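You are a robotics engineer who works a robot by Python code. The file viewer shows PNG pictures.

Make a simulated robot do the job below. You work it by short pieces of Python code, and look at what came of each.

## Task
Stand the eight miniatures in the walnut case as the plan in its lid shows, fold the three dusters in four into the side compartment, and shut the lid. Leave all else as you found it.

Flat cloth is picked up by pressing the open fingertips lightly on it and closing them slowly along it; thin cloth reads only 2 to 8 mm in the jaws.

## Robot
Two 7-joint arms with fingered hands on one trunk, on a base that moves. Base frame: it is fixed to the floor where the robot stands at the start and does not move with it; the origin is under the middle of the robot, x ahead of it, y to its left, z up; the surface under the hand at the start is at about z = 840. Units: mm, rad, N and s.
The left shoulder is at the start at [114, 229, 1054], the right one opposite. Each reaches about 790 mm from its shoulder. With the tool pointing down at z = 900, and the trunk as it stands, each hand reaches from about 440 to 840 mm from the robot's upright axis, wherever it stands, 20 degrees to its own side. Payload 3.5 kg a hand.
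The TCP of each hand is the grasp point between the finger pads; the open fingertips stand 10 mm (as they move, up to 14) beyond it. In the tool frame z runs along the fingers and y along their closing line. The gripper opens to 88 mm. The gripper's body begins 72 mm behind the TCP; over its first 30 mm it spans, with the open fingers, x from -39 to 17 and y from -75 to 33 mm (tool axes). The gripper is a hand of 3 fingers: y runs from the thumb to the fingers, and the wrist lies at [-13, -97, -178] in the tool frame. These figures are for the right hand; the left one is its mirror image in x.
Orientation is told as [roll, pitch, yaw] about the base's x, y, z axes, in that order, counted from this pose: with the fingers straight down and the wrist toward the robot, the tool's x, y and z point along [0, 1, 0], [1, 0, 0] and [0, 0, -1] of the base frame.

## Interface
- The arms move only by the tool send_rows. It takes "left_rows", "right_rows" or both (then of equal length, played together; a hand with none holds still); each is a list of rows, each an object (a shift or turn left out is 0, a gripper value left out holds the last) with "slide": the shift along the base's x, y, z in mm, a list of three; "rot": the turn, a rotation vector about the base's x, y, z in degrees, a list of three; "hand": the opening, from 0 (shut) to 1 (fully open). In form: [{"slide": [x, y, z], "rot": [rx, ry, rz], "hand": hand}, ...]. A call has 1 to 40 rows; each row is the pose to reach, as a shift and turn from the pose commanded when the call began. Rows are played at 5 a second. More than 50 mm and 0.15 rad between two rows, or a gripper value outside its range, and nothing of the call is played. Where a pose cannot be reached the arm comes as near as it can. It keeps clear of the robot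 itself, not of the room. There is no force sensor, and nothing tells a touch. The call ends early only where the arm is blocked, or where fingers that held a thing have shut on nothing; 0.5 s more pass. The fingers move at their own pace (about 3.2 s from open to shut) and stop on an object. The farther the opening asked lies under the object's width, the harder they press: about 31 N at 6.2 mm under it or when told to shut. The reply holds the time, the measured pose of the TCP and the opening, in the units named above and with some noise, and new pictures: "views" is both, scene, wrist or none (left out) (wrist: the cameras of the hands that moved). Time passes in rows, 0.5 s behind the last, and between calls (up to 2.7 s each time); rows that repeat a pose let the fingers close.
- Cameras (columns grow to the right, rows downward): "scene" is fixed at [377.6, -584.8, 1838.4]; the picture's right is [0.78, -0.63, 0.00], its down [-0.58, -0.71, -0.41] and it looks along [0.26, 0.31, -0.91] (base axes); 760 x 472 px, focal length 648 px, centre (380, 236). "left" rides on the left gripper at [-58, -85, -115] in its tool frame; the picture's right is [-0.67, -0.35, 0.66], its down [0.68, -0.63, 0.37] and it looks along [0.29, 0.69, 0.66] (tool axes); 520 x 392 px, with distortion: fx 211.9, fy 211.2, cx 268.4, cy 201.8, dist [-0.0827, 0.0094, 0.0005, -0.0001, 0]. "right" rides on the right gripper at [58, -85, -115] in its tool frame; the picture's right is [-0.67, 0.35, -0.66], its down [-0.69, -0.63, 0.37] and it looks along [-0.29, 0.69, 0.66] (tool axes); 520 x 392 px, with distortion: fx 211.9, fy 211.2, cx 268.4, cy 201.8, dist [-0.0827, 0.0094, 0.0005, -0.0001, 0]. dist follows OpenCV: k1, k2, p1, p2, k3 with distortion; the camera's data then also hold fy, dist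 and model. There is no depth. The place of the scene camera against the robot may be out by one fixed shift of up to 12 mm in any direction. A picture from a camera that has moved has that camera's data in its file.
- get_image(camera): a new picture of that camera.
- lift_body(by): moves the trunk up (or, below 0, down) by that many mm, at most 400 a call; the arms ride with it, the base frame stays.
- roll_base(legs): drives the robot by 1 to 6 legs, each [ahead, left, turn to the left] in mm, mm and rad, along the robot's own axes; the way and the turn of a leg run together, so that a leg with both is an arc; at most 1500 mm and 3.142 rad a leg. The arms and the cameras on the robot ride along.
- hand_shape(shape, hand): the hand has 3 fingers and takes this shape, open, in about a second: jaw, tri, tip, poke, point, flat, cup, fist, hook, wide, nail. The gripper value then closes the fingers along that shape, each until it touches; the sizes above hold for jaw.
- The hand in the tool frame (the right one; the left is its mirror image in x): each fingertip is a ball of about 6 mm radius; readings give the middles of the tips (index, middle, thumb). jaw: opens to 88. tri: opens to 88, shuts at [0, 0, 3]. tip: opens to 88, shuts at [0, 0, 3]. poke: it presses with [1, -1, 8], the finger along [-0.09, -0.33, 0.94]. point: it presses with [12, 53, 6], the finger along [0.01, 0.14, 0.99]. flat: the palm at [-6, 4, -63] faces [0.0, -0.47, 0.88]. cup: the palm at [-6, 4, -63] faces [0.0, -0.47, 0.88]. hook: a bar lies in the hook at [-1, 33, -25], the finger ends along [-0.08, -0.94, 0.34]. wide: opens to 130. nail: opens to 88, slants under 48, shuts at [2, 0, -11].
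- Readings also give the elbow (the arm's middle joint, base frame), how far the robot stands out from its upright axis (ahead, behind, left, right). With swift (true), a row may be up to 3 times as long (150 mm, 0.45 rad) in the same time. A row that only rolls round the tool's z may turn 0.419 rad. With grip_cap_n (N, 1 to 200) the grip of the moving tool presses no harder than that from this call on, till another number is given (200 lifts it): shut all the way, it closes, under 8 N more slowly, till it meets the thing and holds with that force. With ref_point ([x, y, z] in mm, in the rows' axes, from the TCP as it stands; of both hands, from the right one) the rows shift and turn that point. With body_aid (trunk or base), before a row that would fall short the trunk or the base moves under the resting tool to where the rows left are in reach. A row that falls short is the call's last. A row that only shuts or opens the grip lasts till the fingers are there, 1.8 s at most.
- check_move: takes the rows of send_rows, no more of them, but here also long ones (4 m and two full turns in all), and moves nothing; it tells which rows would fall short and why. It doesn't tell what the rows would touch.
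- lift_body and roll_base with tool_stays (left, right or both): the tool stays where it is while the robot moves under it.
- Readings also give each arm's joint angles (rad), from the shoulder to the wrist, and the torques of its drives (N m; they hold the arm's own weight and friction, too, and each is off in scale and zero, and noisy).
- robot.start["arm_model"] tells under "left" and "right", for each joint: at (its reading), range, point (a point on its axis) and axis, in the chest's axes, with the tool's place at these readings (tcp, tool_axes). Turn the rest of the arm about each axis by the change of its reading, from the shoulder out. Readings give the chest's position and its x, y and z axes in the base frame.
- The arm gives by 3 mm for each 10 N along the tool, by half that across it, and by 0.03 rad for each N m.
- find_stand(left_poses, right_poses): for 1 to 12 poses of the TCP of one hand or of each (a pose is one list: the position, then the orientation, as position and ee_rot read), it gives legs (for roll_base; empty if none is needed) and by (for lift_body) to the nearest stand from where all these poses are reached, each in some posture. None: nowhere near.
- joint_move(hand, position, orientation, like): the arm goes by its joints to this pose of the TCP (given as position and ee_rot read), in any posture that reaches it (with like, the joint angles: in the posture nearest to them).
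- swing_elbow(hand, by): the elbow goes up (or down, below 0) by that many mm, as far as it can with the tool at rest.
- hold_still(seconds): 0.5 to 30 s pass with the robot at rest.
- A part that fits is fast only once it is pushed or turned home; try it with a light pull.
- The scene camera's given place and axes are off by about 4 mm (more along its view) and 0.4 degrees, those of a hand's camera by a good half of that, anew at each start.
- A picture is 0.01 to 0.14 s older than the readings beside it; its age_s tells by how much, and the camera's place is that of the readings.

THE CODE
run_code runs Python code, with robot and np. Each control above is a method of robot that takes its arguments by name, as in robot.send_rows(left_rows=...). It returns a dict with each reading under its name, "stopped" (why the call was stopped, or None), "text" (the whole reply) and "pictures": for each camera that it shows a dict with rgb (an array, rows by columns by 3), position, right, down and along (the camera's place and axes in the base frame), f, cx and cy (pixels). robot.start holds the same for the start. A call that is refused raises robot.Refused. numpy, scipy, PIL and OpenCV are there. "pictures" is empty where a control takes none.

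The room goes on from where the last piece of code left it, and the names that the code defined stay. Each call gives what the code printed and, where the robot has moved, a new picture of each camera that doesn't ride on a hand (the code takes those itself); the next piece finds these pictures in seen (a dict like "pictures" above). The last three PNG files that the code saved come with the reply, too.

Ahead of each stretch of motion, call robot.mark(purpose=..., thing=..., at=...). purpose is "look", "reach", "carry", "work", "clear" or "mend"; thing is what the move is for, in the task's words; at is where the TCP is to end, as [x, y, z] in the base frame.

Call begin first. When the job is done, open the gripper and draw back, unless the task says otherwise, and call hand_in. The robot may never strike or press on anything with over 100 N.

Request:
begin()

```text
The code runs in /workdir/runs/start0.
time: 0.0
left_position: [430.2, -61.6, 1195.9]
left_ee_rot: [0.002, 0.0, 0.0]
left_gripper_width: 87.7
left_shape: jaw
left_fingertips: [[-5.7, 49.2, 1.4], [9.2, 49.6, 3.1], [0.6, -49.7, 1.3]]
left_joint angles: [2.721, 0.661, -1.326, 1.464, 2.539, -2.155, 2.162]
left_joint torques: [8.91, 5.43, 3.02, -3.14, -0.3, -0.24, 0.04]
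left_elbow: [304.0, 226.0, 1290.0]
right_position: [343.5, -443.3, 1210.3]
right_ee_rot: [0.002, 0.0, 0.002]
right_gripper_width: 87.6
right_shape: jaw
right_fingertips: [[5.0, 48.4, 2.3], [-8.9, 50.4, 2.8], [0.5, -49.7, 0.8]]
right_joint angles: [-0.867, 1.854, 2.271, 1.616, -2.463, 2.655, 2.393]
right_joint torques: [1.87, 3.44, 2.98, -0.96, -0.11, -0.16, 0.07]
right_elbow: [117.0, -519.0, 1141.1]
trunk travel left (down, up): [-120.0, 335.0]
robot x, y, heading: [-1.1, -4.1, 0.0]
stands out: [490.0, 240.0, 300.0, 580.0]
chest position: [60.9, -1.9, 1032.2]
chest axes: [[0.956, 0.0005, -0.2933], [0.0, 1.0, 0.0018], [0.2933, -0.0017, 0.956]]
at 0 s; pictures: scene
```

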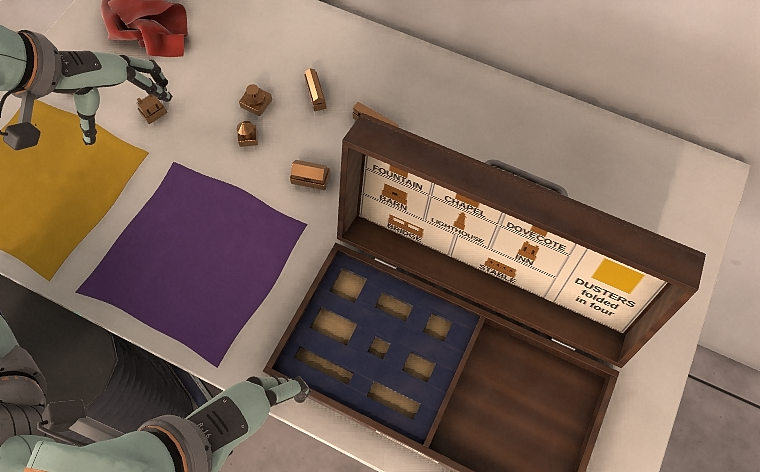

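```python
import numpy as np, json
from PIL import Image
print(robot.start.keys())
print(robot.start['text'])
print(json.dumps(robot.start['arm_model'],default=str)[:3000])
P={}
for c in ['scene','left','right']:
    r=robot.get_image(camera=c)
    p=r['pictures'][c]; P[c]=p
    print(c,{k:v for k,v in p.items() if k!='rgb'})
    im=Image.fromarray(np.array(p['rgb']).astype(np.uint8))
    im=im.resize((im.width*2,im.height*2),Image.LANCZOS); im.save(f'{c}0.png')
```

```text
dict_keys(['stopped', 'text', 'time', 'left_position', 'left_ee_rot', 'left_gripper_width', 'left_shape', 'left_fingertips', 'left_joint angles', 'left_joint torques', 'left_elbow', 'right_position', 'right_ee_rot', 'right_gripper_width', 'right_shape', 'right_fingertips', 'right_joint angles', 'right_joint torques', 'right_elbow', 'trunk travel left (down, up)', 'robot x, y, heading', 'stands out', 'chest position', 'chest axes', 'pictures', 'arm_model'])
time: 0.0
left_position: [430.2, -61.6, 1195.9]
left_ee_rot: [0.002, 0.0, 0.0]
left_gripper_width: 87.7
left_shape: jaw
left_fingertips: [[-5.7, 49.2, 1.4], [9.2, 49.6, 3.1], [0.6, -49.7, 1.3]]
left_joint angles: [2.721, 0.661, -1.326, 1.464, 2.539, -2.155, 2.162]
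left_joint torques: [8.91, 5.43, 3.02, -3.14, -0.3, -0.24, 0.04]
left_elbow: [304.0, 226.0, 1290.0]
right_position: [343.5, -443.3, 1210.3]
right_ee_rot: [0.002, 0.0, 0.002]
right_gripper_width: 87.6
right_shape: jaw
right_fingertips: [[5.0, 48.4, 2.3], [-8.9, 50.4, 2.8], [0.5, -49.7, 0.8]]
right_joint angles: [-0.867, 1.854, 2.271, 1.616, -2.463, 2.655, 2.393]
right_joint torques: [1.87, 3.44, 2.98, -0.96, -0.11, -0.16, 0.07]
right_elbow: [117.0, -519.0, 1141.1]
trunk travel left (down, up): [-120.0, 335.0]
robot x, y, heading: [-1.1, -4.1, 0.0]
stands out: [490.0, 240.0, 300.0, 580.0]
chest position: [60.9, -1.9, 1032.2]
chest axes: [[0.956, 0.0005, -0.2933], [0.0, 1.0, 0.0018], [0.2933, -0.0017, 0.956]]
{"left": {"at": [2.72114, 0.66113, -1.32575, 1.4652, 2.54015, -2.15513, 2.16281], "range": [[-1.15192, 2.96706], [-0.40143, 2.56563], [-2.56563, 2.56563], [0.03491, 2.51327], [-2.86234, 2.86234], [-2.86234, 2.86234], [-3.00197, 3.00197]], "point": [[36.6, 174.8, 0.2], [44.6, 231.0, 36.5], [78.9, 238.9, 119.7], [156.4, 228.6, 317.6], [163.7, 145.0, 364.1], [155.5, -44.3, 407.5], [200.1, -44.4, 375.4]], "axis": [[0.0004, -0.9558, -0.2939], [-0.9142, -0.1195, 0.3873], [-0.379, -0.0866, -0.9213], [0.9217, -0.1241, -0.3675], [0.0421, 0.9738, -0.2233], [-0.826, 0.4824, -0.2917], [-0.8113, 0.0013, 0.5847]], "slides": [false, false, false, false, false, false, false], "tcp": [300.7, -57.3, 266.4], "tool_axes": [[-0.0002, 1.0, -0.0024], [0.9552, 0.0009, 0.296], [0.296, -0.0022, -0.9552]]}, "right": {"at": [-0.86725, 1.85354, 2.2712, 1.61705, -2.46179, 2.65482, 2.39285], "range": [[-1.15192, 2.96706], [-0.40143, 2.56563], [-2.56563, 2.56563], [0.03491, 2.51327], [-2.86234, 2.86234], [-2.86234, 2.86234], [-3.00197, 3.00197]], "point": [[36.4, -171.2, 0.8], [21.2, -236.5, 7.6], [19.9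, -323.0, 33.4], [21.5, -516.9, 121.1], [36.3, -514.5, 215.9], [68.1, -451.4, 397.0], [112.7, -451.5, 364.8]], "axis": [[-0.0014, -0.9548, 0.2972], [-0.6491, 0.2269, 0.7261], [-0.0146, -0.958, 0.2864], [-0.9865, 0.0605, 0.1522], [0.1637, 0.3242, 0.9317], [0.75, 0.6353, 0.184], [0.811, -0.0008, -0.585]], "slides": [false, false, false, false, false, false, false], "tcp": [213.2, -439.0, 255.7], "tool_axes": [[-0.0007, 1.0, -0.0022], [0.9553, 0.0013, 0.2956], [0.2956, -0.0019, -0.9553]]}}
scene {'position': array([ 377.6, -584.8, 1838.4]), 'right': array([ 0.7772, -0.6293,  0.    ]), 'down': array([-0.5753, -0.7105, -0.4052]), 'along': array([ 0.255 ,  0.3149, -0.9142]), 'f': 648.4, 'cx': 380.0, 'cy': 236.0, 'age_s': 0.088}
left {'position': array([ 345.5, -120.2, 1310. ]), 'right': array([-0.3488, -0.6693, -0.6561]), 'down': array([-0.63  ,  0.6857, -0.3646]), 'along': array([ 0.6938,  0.2862, -0.6608]), 'f': 211.9, 'cx': 268.4, 'cy': 201.8, 'fy': 211.2, 'dist': array([-0.0827,  0.0094,  0.0005, -0.0001,  0.    ]), 'model': 'radial', 'age_s': 0.037}
right {'position': array([ 258.5, -384. , 1325.3]), 'right': array([ 0.35  , -0.6705,  0.6541]), 'down': array([-0.6291, -0.6857, -0.3662]), 'along': array([ 0.6941, -0.2834, -0.6619]), 'f': 211.9, 'cx': 268.4, 'cy': 201.8, 'fy': 211.2, 'dist': array([-0.0827,  0.0094,  0.0005, -0.0001,  0.    ]), 'model': 'radial', 'age_s': 0.047}
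at 0 s; pictures: scene0.png, left0.png, right0.png
```

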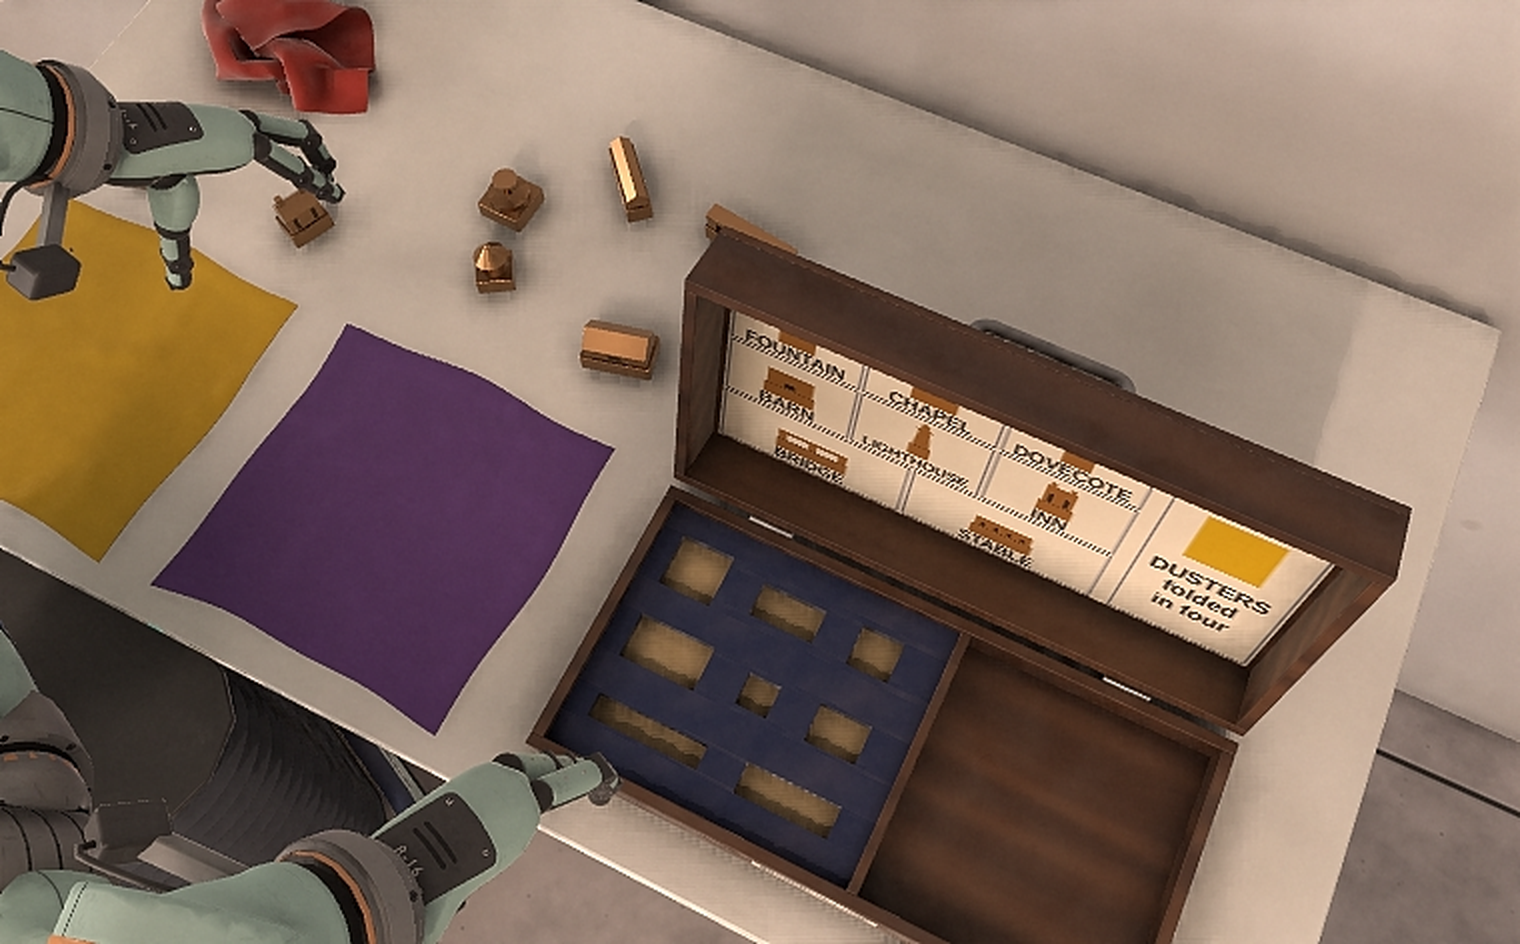

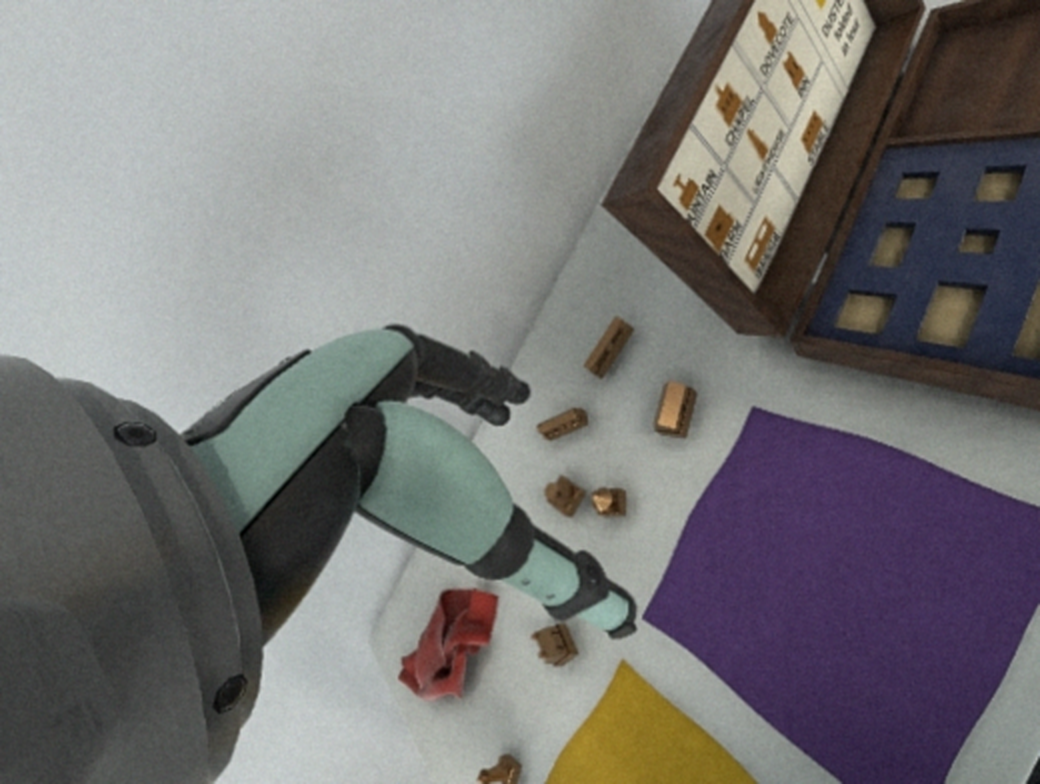

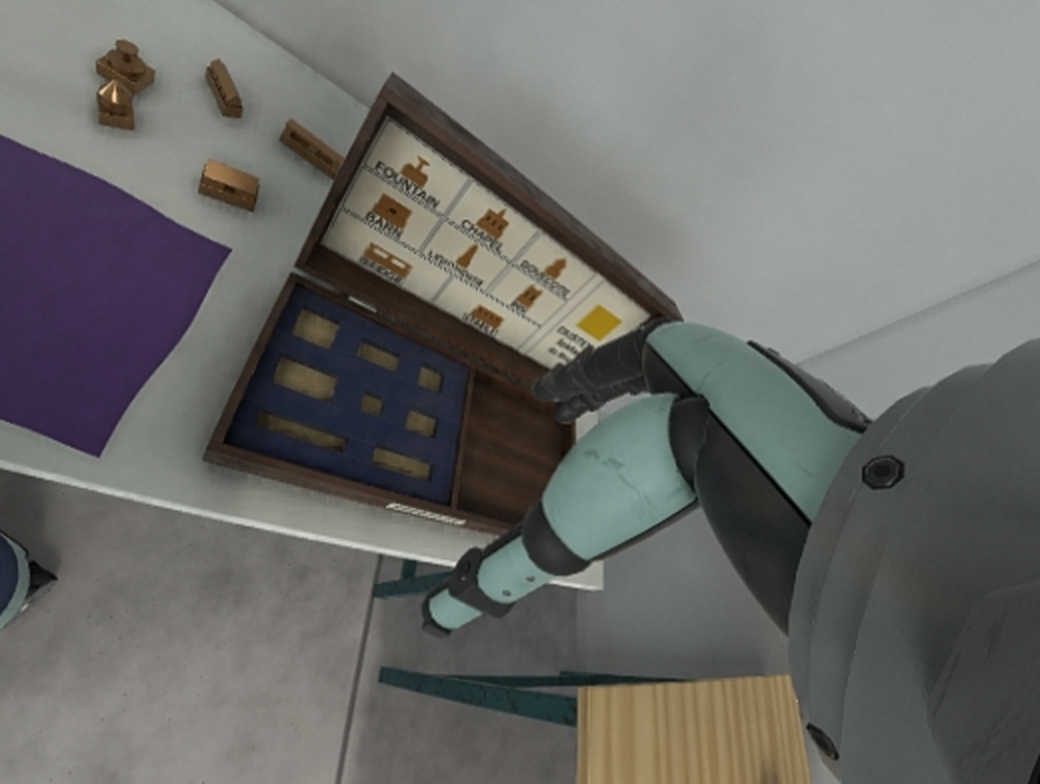

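```python
import cv2
from scipy.spatial.transform import Rotation as Rot
from PIL import ImageDraw
def cam_R(p): return np.array([p['right'],p['down'],p['along']],float)
def Kd(p):
    K=np.array([[p['f'],0,p['cx']],[0,p.get('fy',p['f']),p['cy']],[0,0,1]],float)
    d=np.array(p.get('dist',[0,0,0,0,0]),float)
    return K,d
def proj(p,X):
    X=np.asarray(X,float); sh=X.shape[:-1]; X=X.reshape(-1,3)
    c=(X-p['position'])@cam_R(p).T
    K,d=Kd(p)
    z=np.maximum(c[:,2],1e-3)
    x=c[:,0]/z;y=c[:,1]/z;r2=x*x+y*y
    k=1+d[0]*r2+d[1]*r2**2+d[4]*r2**3
    xd=x*k+2*d[2]*x*y+d[3]*(r2+2*x*x); yd=y*k+d[2]*(r2+2*y*y)+2*d[3]*x*y
    uv=np.stack([K[0,0]*xd+K[0,2],K[1,1]*yd+K[1,2]],-1)
    uv[(c[:,2]<=1)|(r2>6)]=-1e4
    return uv.reshape(sh+(2,))
def ray(p,uv):
    K,d=Kd(p)
    n=cv2.undistortPointsIter(np.array(uv,float).reshape(-1,1,2),K,d,None,None,(cv2.TERM_CRITERIA_COUNT|cv2.TERM_CRITERIA_EPS,100,1e-9)).reshape(-1,2)
    v=np.c_[n,np.ones(len(n))]@cam_R(p)
    v/=np.linalg.norm(v,axis=1,keepdims=True)
    return v[0] if np.ndim(uv)==1 else v
def onz(p,uv,z):
    v=ray(p,uv); o=np.array(p['position'],float)
    if v.ndim==1: return o+v*(z-o[2])/v[2]
    return o+v*((z-o[2])/v[:,2])[:,None]
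def tri(*obs):
    A=np.zeros((3,3));b=np.zeros(3)
    for p,uv in obs:
        v=ray(p,uv);M=np.eye(3)-np.outer(v,v);A+=M;b+=M@p['position']
    X=np.linalg.solve(A,b)
    return X.round(1),[round(float(np.linalg.norm(proj(p,X)-uv)),1) for p,uv in obs]
def topview(p,z,xr,yr,s=2,grid=50,name=None):
    # picture up = +x, picture left = +y
    xs=np.arange(xr[1],xr[0],-1/s);ys=np.arange(yr[1],yr[0],-1/s)
    X=np.stack(list(np.meshgrid(xs,ys,indexing='ij'))+[np.full((len(xs),len(ys)),float(z))],-1)
    uv=proj(p,X).astype(np.float32)
    im=cv2.remap(np.array(p['rgb']).astype(np.uint8),uv[...,0],uv[...,1],cv2.INTER_CUBIC)
    im=Image.fromarray(im)
    if grid:
        d=ImageDraw.Draw(im,'RGBA')
        for x in range(int(np.ceil(xr[0]/grid))*grid,int(xr[1])+1,grid):
            d.line([(0,(xr[1]-x)*s),(im.width,(xr[1]-x)*s)],fill=(0,255,255,70)); d.text((2,(xr[1]-x)*s),str(x),fill=(0,255,0,255))
        for y in range(int(np.ceil(yr[0]/grid))*grid,int(yr[1])+1,grid):
            d.line([((yr[1]-y)*s,0),((yr[1]-y)*s,im.height)],fill=(0,255,255,70)); d.text(((yr[1]-y)*s+2,2),str(y),fill=(0,255,0,255))
    if name: im.save(name)
    return im
def crop(p,box,s=6,name=None,grid=10,gain=1.0):
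    a=np.clip(np.array(p['rgb']).astype(float)*gain,0,255).astype(np.uint8)
    im=Image.fromarray(a).crop(box); im=im.resize((im.width*s,im.height*s),Image.BICUBIC)
    if grid:
        d=ImageDraw.Draw(im,'RGBA')
        for u in range(int(np.ceil(box[0]/grid))*grid,box[2],grid):
            x=(u-box[0]+.5)*s; d.line([(x,0),(x,8)],fill=(0,255,0,255)); d.text((x+2,8),str(u),fill=(0,255,0,255))
        for v in range(int(np.ceil(box[1]/grid))*grid,box[3],grid):
            y=(v-box[1]+.5)*s; d.line([(0,y),(8,y)],fill=(0,255,0,255)); d.text((10,y-4),str(v),fill=(0,255,0,255))
    if name: im.save(name)
    return im
P0=P
S=P['scene'];L=P['left'];R=P['right']
print('purple far right',tri((S,(307,224.5)),(L,(377,203.5)),(R,(115.5,124.5))))
print('purple far left',tri((S,(174,162)),(L,(321.5,309))))
print('purple near right',tri((S,(217.5,367)),(R,(50,228))))
print('yellow far right',tri((S,(148.5,153)),(L,(312,330))))
topview(S,840,(150,1150),(-900,500),1.1,100,'a.png')
topview(L,840,(150,1150),(-700,700),1.1,100,'b.png')
topview(R,840,(150,1150),(-900,500),1.1,100,'c.png')
```

```text
purple far right (array([ 575. , -148.8,  845.5]), [1.7, 1.8, 0.9])
purple far left (array([461.3,  79.2, 874.4]), [1.4, 1.3])
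purple near right (array([ 323.7, -266. ,  875.7]), [0.5, 0.5])
yellow far right (array([435.9, 114.5, 885.3]), [1.5, 1.3])
at 0 s; pictures: a.png, b.png, c.png
```

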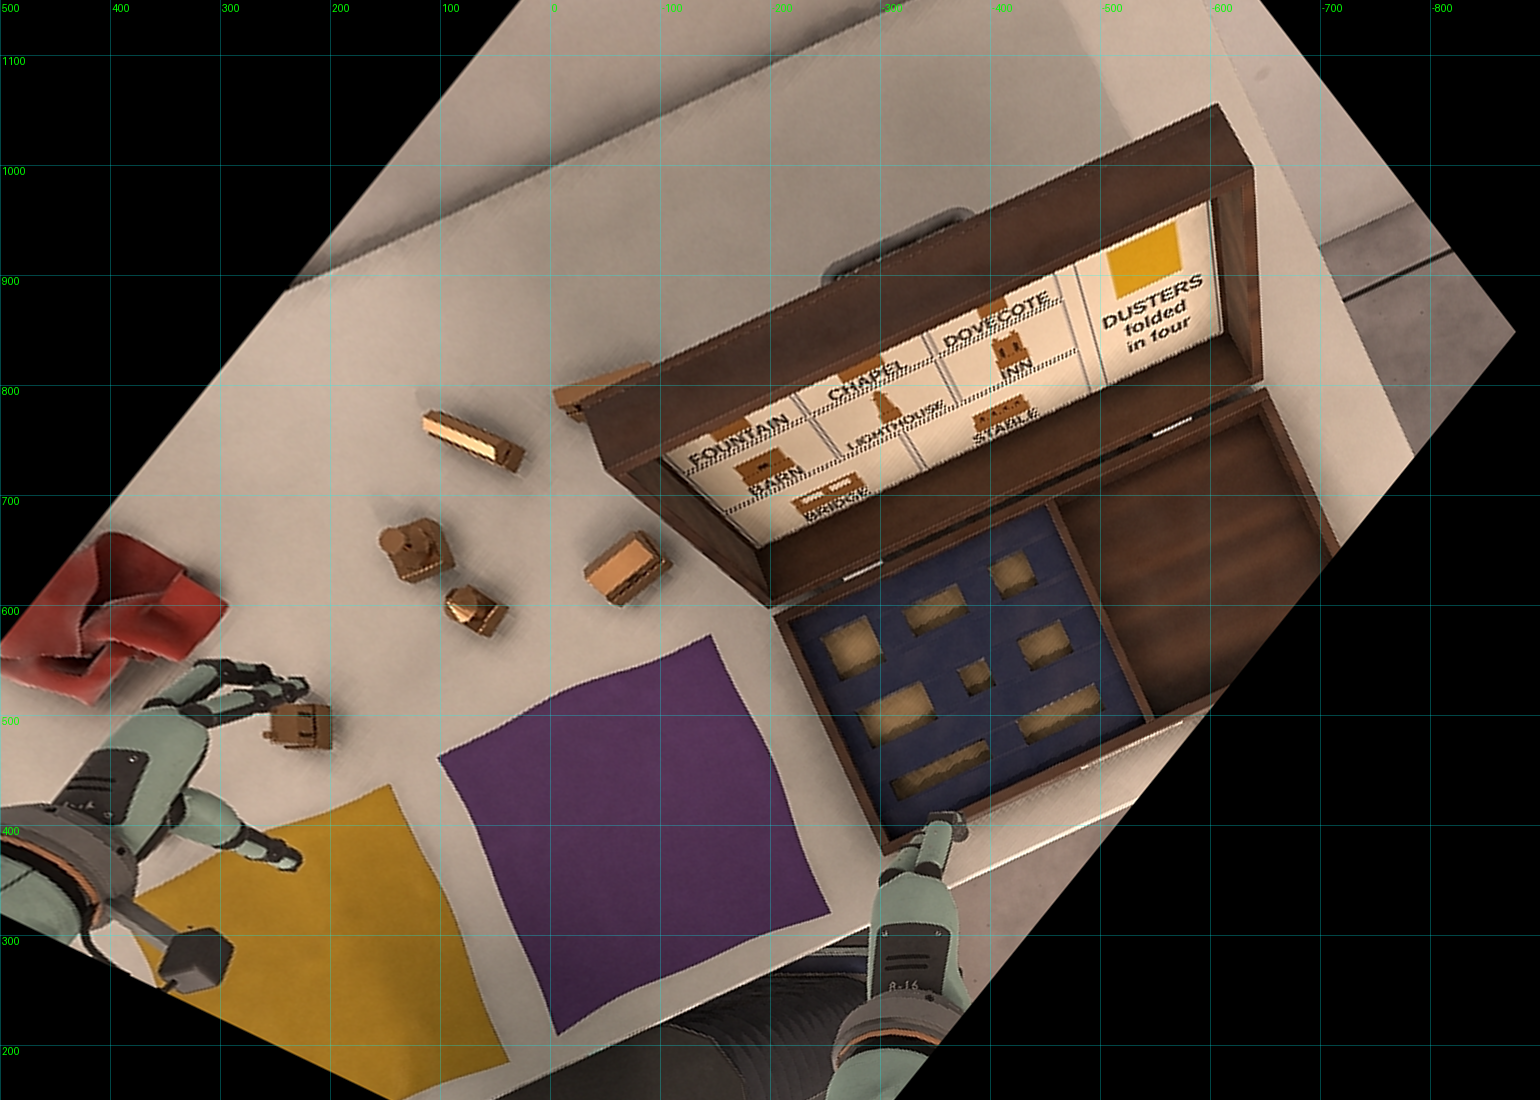

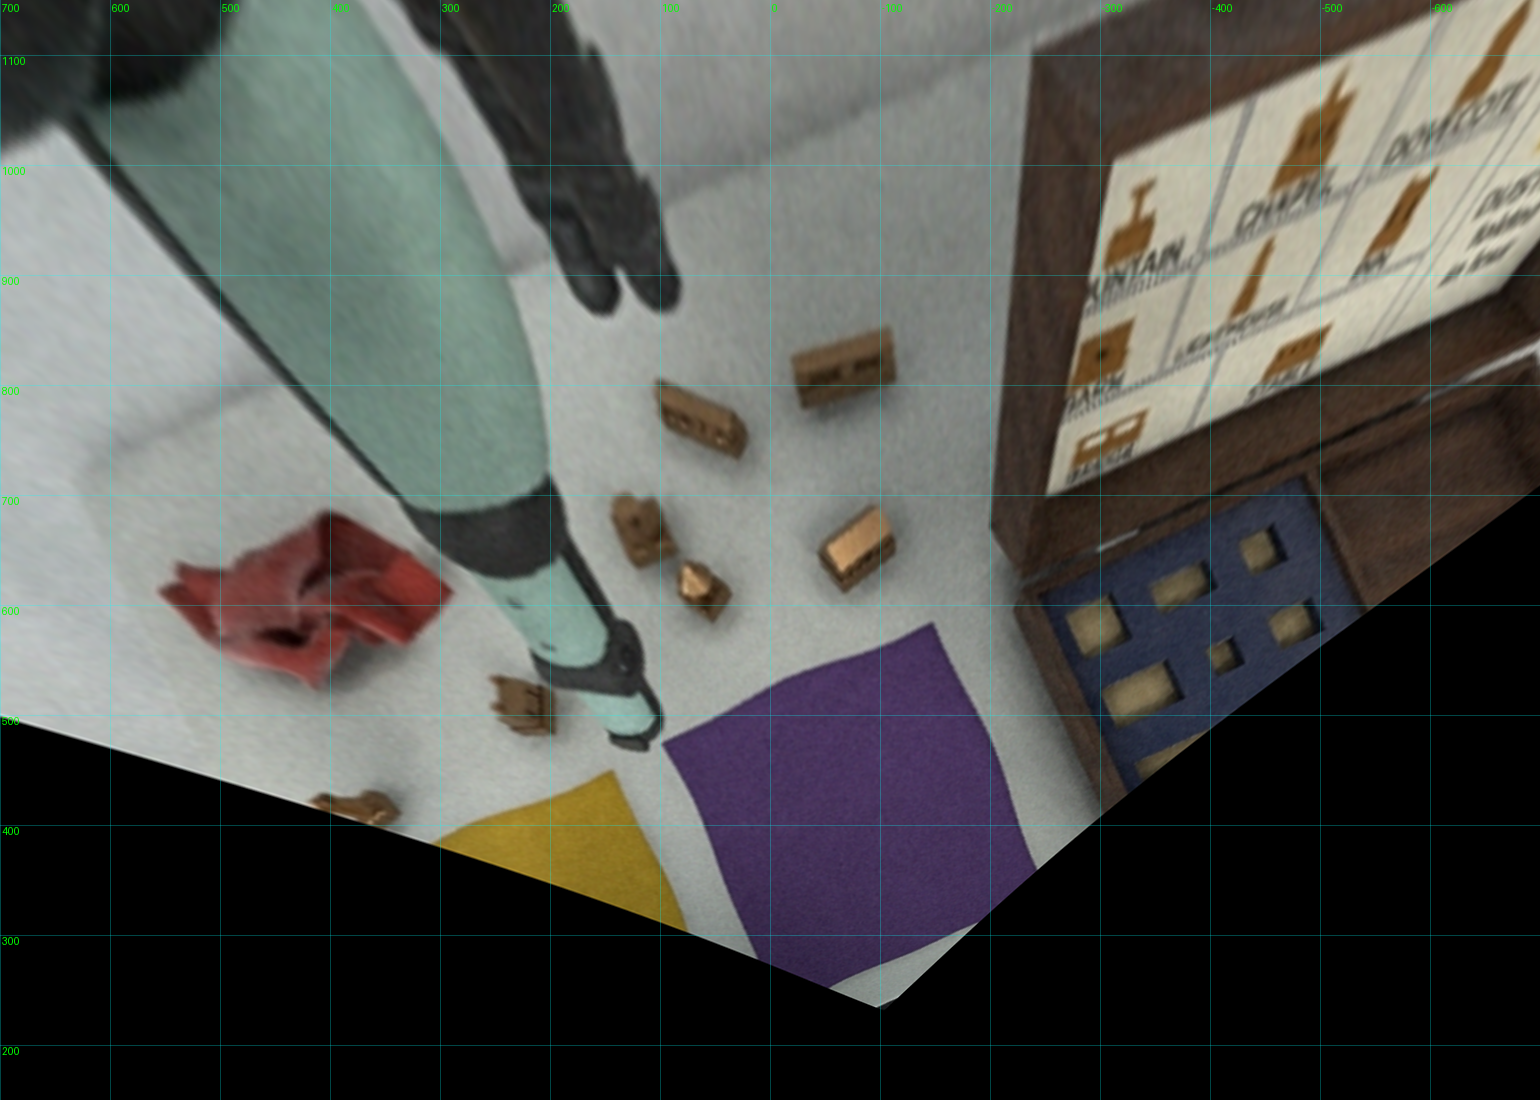

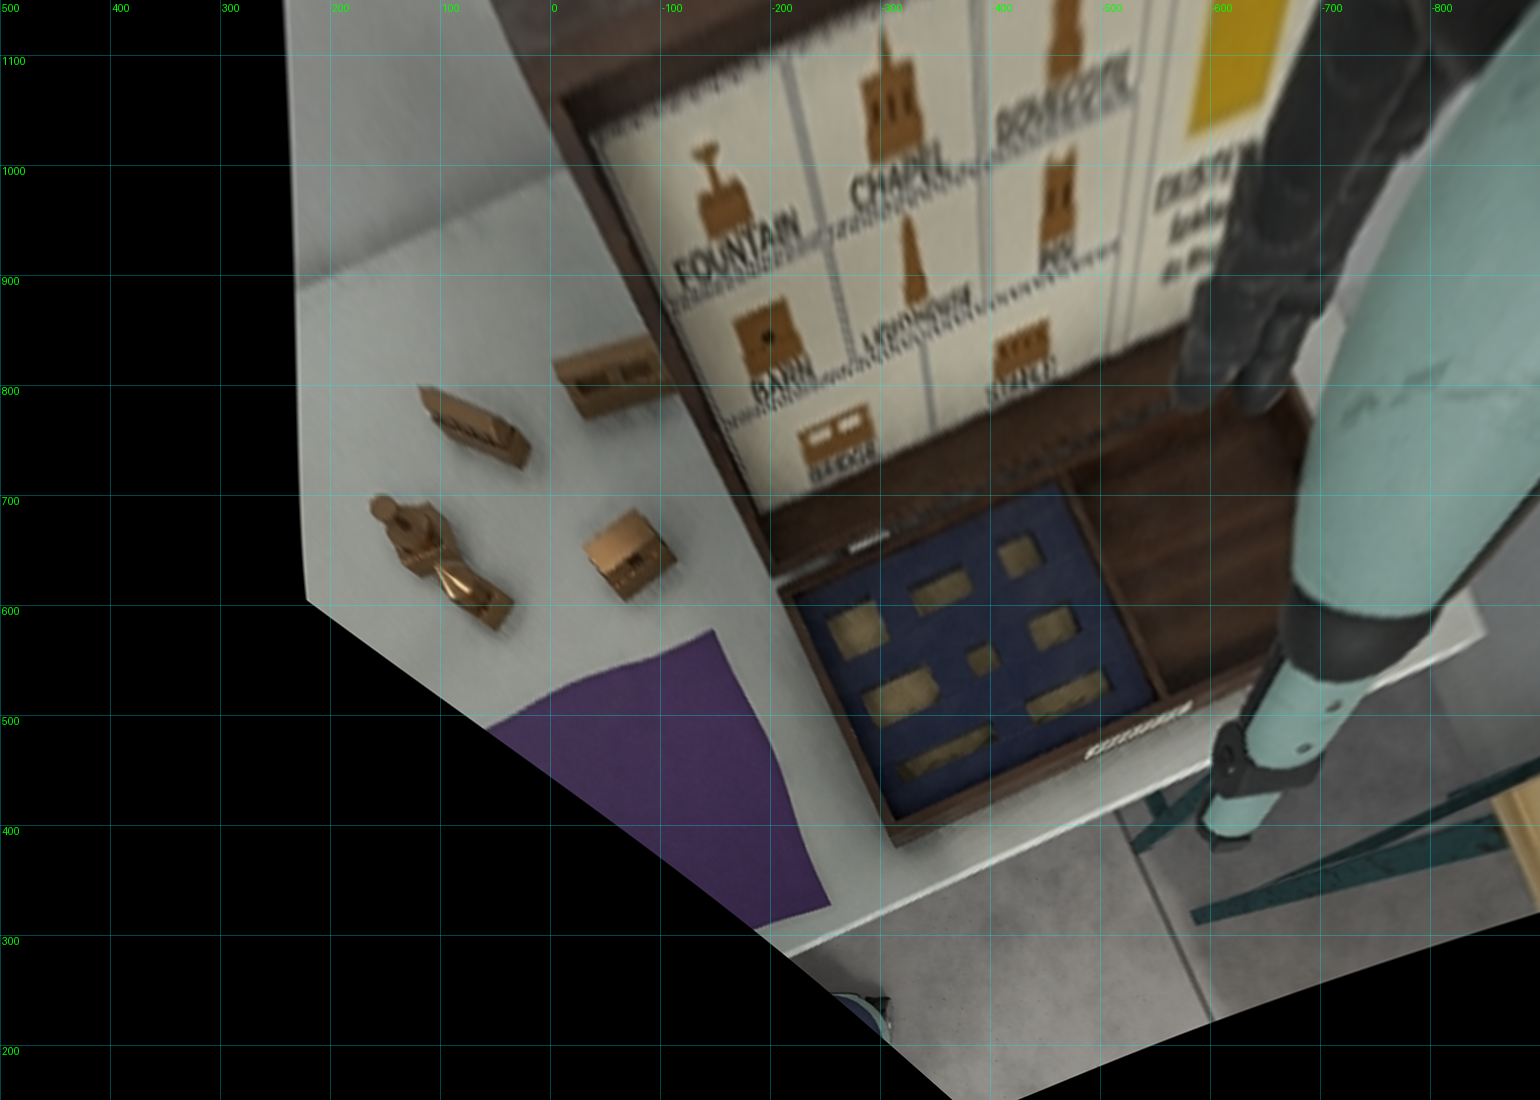

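```python
def avg(c,n=6):
    ps=[robot.get_image(camera=c)['pictures'][c] for _ in range(n)]
    p=dict(ps[-1]); p['rgb']=np.mean([np.array(q['rgb'],float) for q in ps],0).round().astype(np.uint8)
    for k in ['position','right','down','along']: p[k]=np.mean([q[k] for q in ps],0)
    U,_,Vt=np.linalg.svd(cam_R(p)); M=U@Vt; p['right'],p['down'],p['along']=M
    return p
S=avg('scene');L=avg('left');R=avg('right')
print(L['position'],R['position'])
crop(S,(90,0,410,200),5,'a.png',20)
crop(L,(180,140,380,392),5,'b.png',20)
crop(R,(30,10,340,270),5,'c.png',20,1.3)
```

```text
[ 345.5 -120.2 1310. ] [ 258.5 -384.  1325.3]
at 0 s; pictures: a.png, b.png, c.png
```

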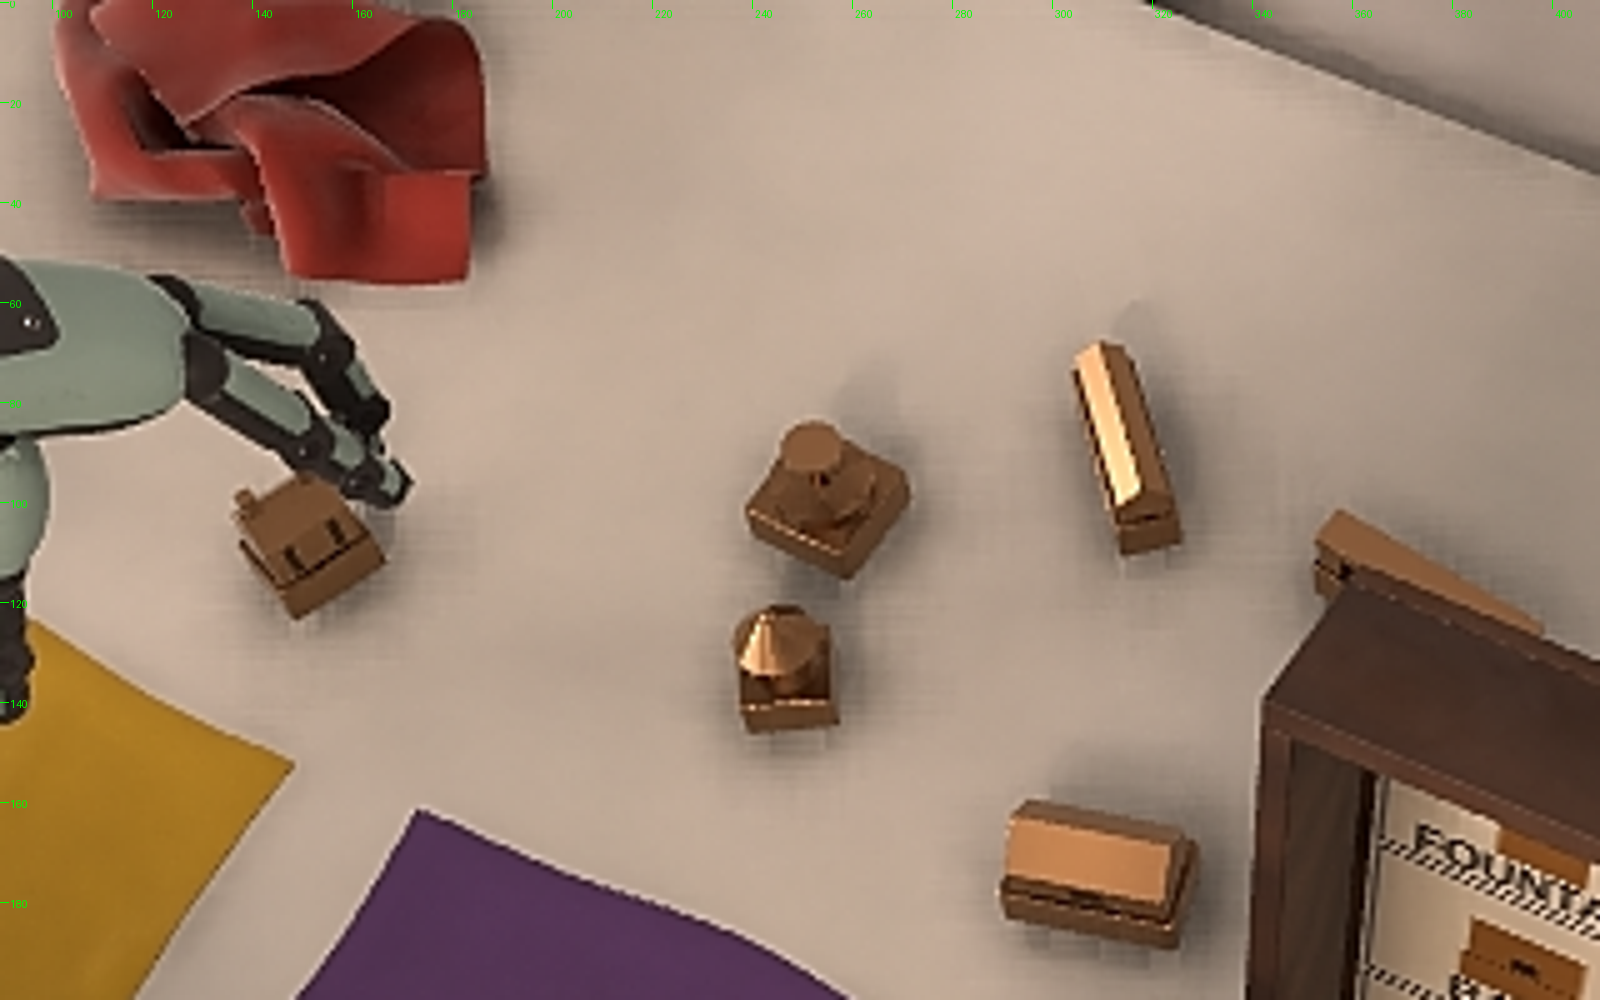

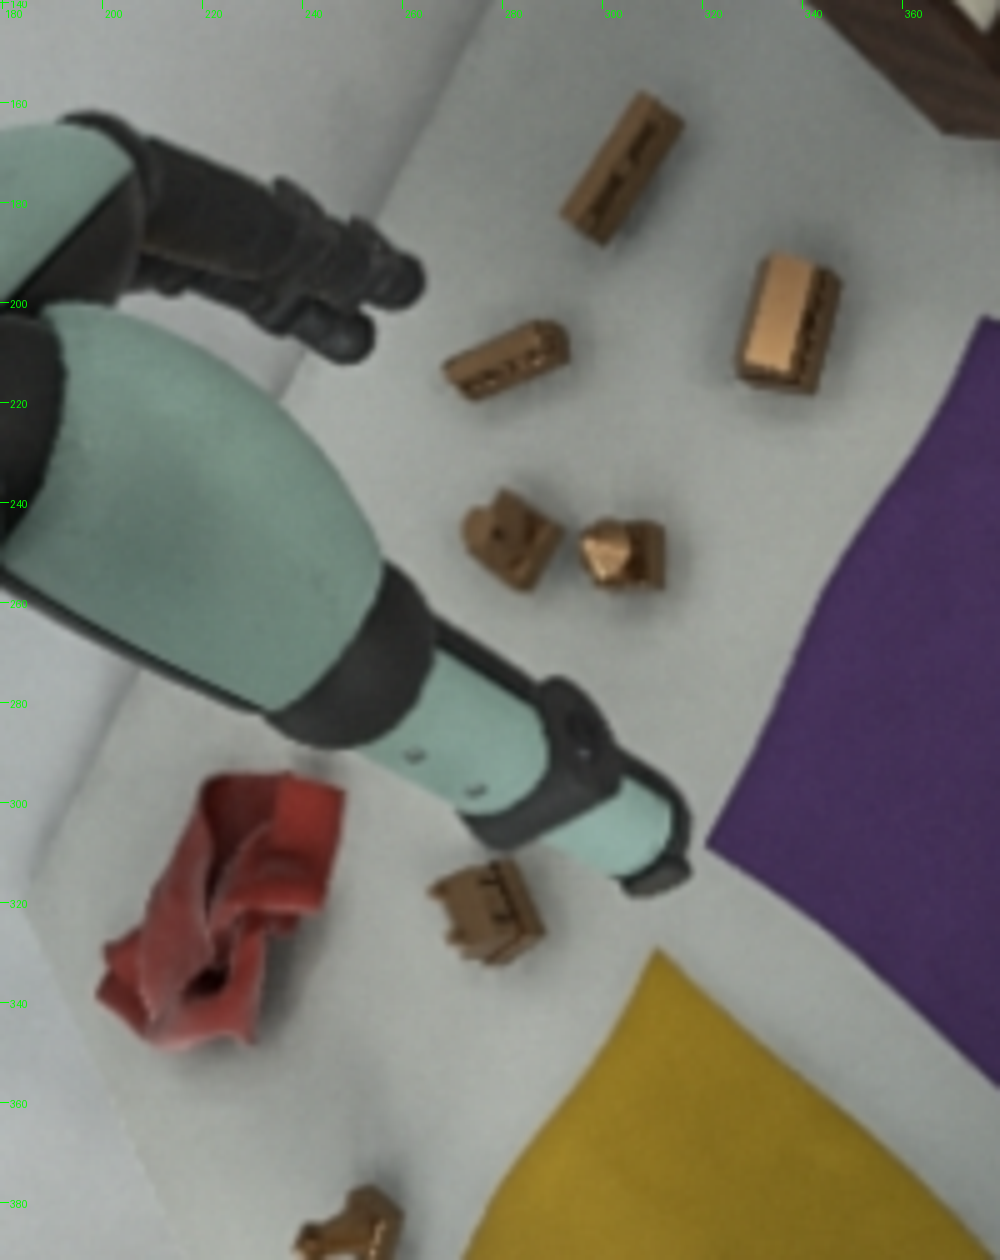

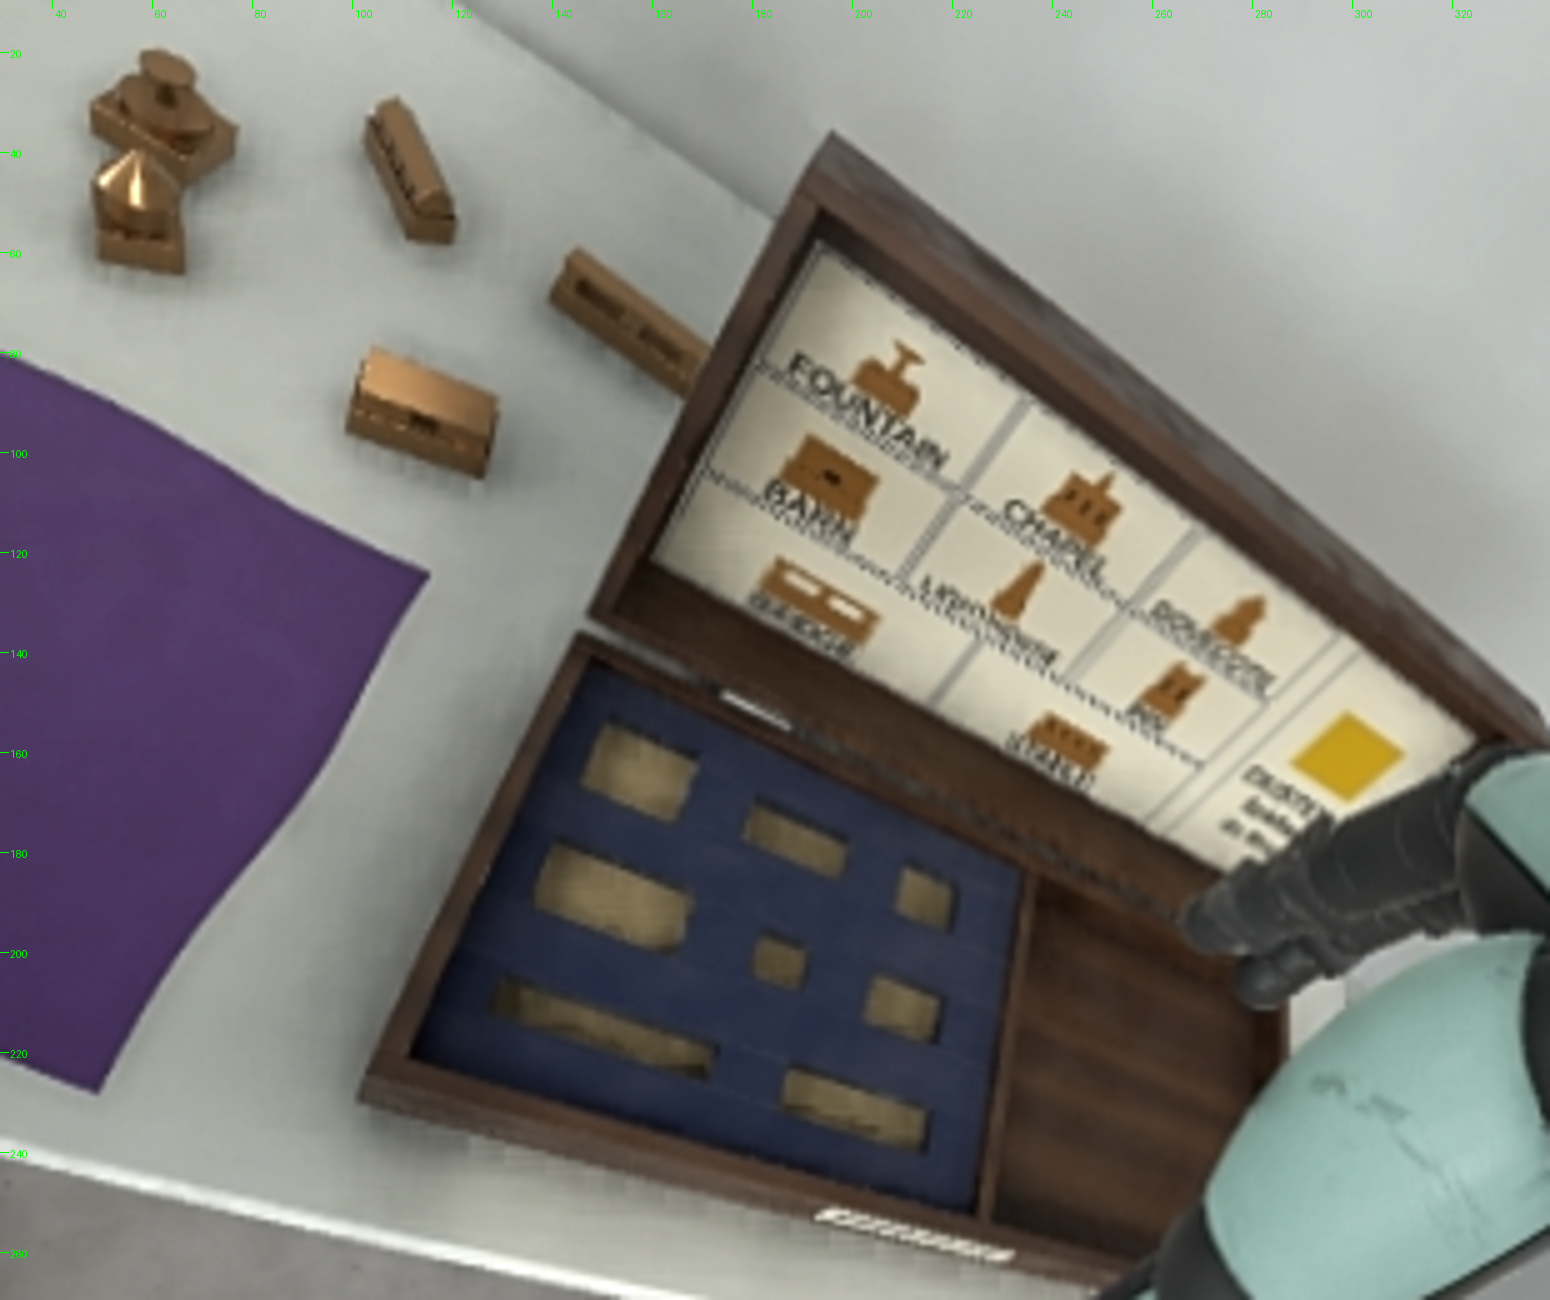

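```python
TH=np.radians(25.0)
RT=np.array([[np.cos(TH),-np.sin(TH),0],[np.sin(TH),np.cos(TH),0],[0,0,1]])
def t2b(X): return np.asarray(X,float)@RT.T
def b2t(X): return np.asarray(X,float)@RT
def tv(p,z,ur,vr,s=2,grid=50,name=None,gain=1.0):
    q=dict(p)
    for k in ['position','right','down','along']: q[k]=b2t(p[k])
    if gain!=1: q['rgb']=np.clip(np.array(p['rgb'],float)*gain,0,255).astype(np.uint8)
    return topview(q,z,ur,vr,s,grid,name)
def hcat(ims,name):
    W=sum(i.width for i in ims);H=max(i.height for i in ims);o=Image.new('RGB',(W,H));x=0
    for i in ims:o.paste(i,(x,0));x+=i.width
    if name:o.save(name)
    return o
def vcat(ims,name):
    H=sum(i.height for i in ims);W=max(i.width for i in ims);o=Image.new('RGB',(W,H));y=0
    for i in ims:o.paste(i,(0,y));y+=i.height
    if name:o.save(name)
    return o
tv(S,865,(170,500),(-960,-400),2.8,20,'a.png',1.4)
tv(L,865,(170,500),(-960,-400),2.8,20,'b.png',1.6)
tv(R,865,(170,500),(-960,-400),2.8,20,'c.png',1.8)
```

```text
at 0 s; pictures: a.png, b.png, c.png
```

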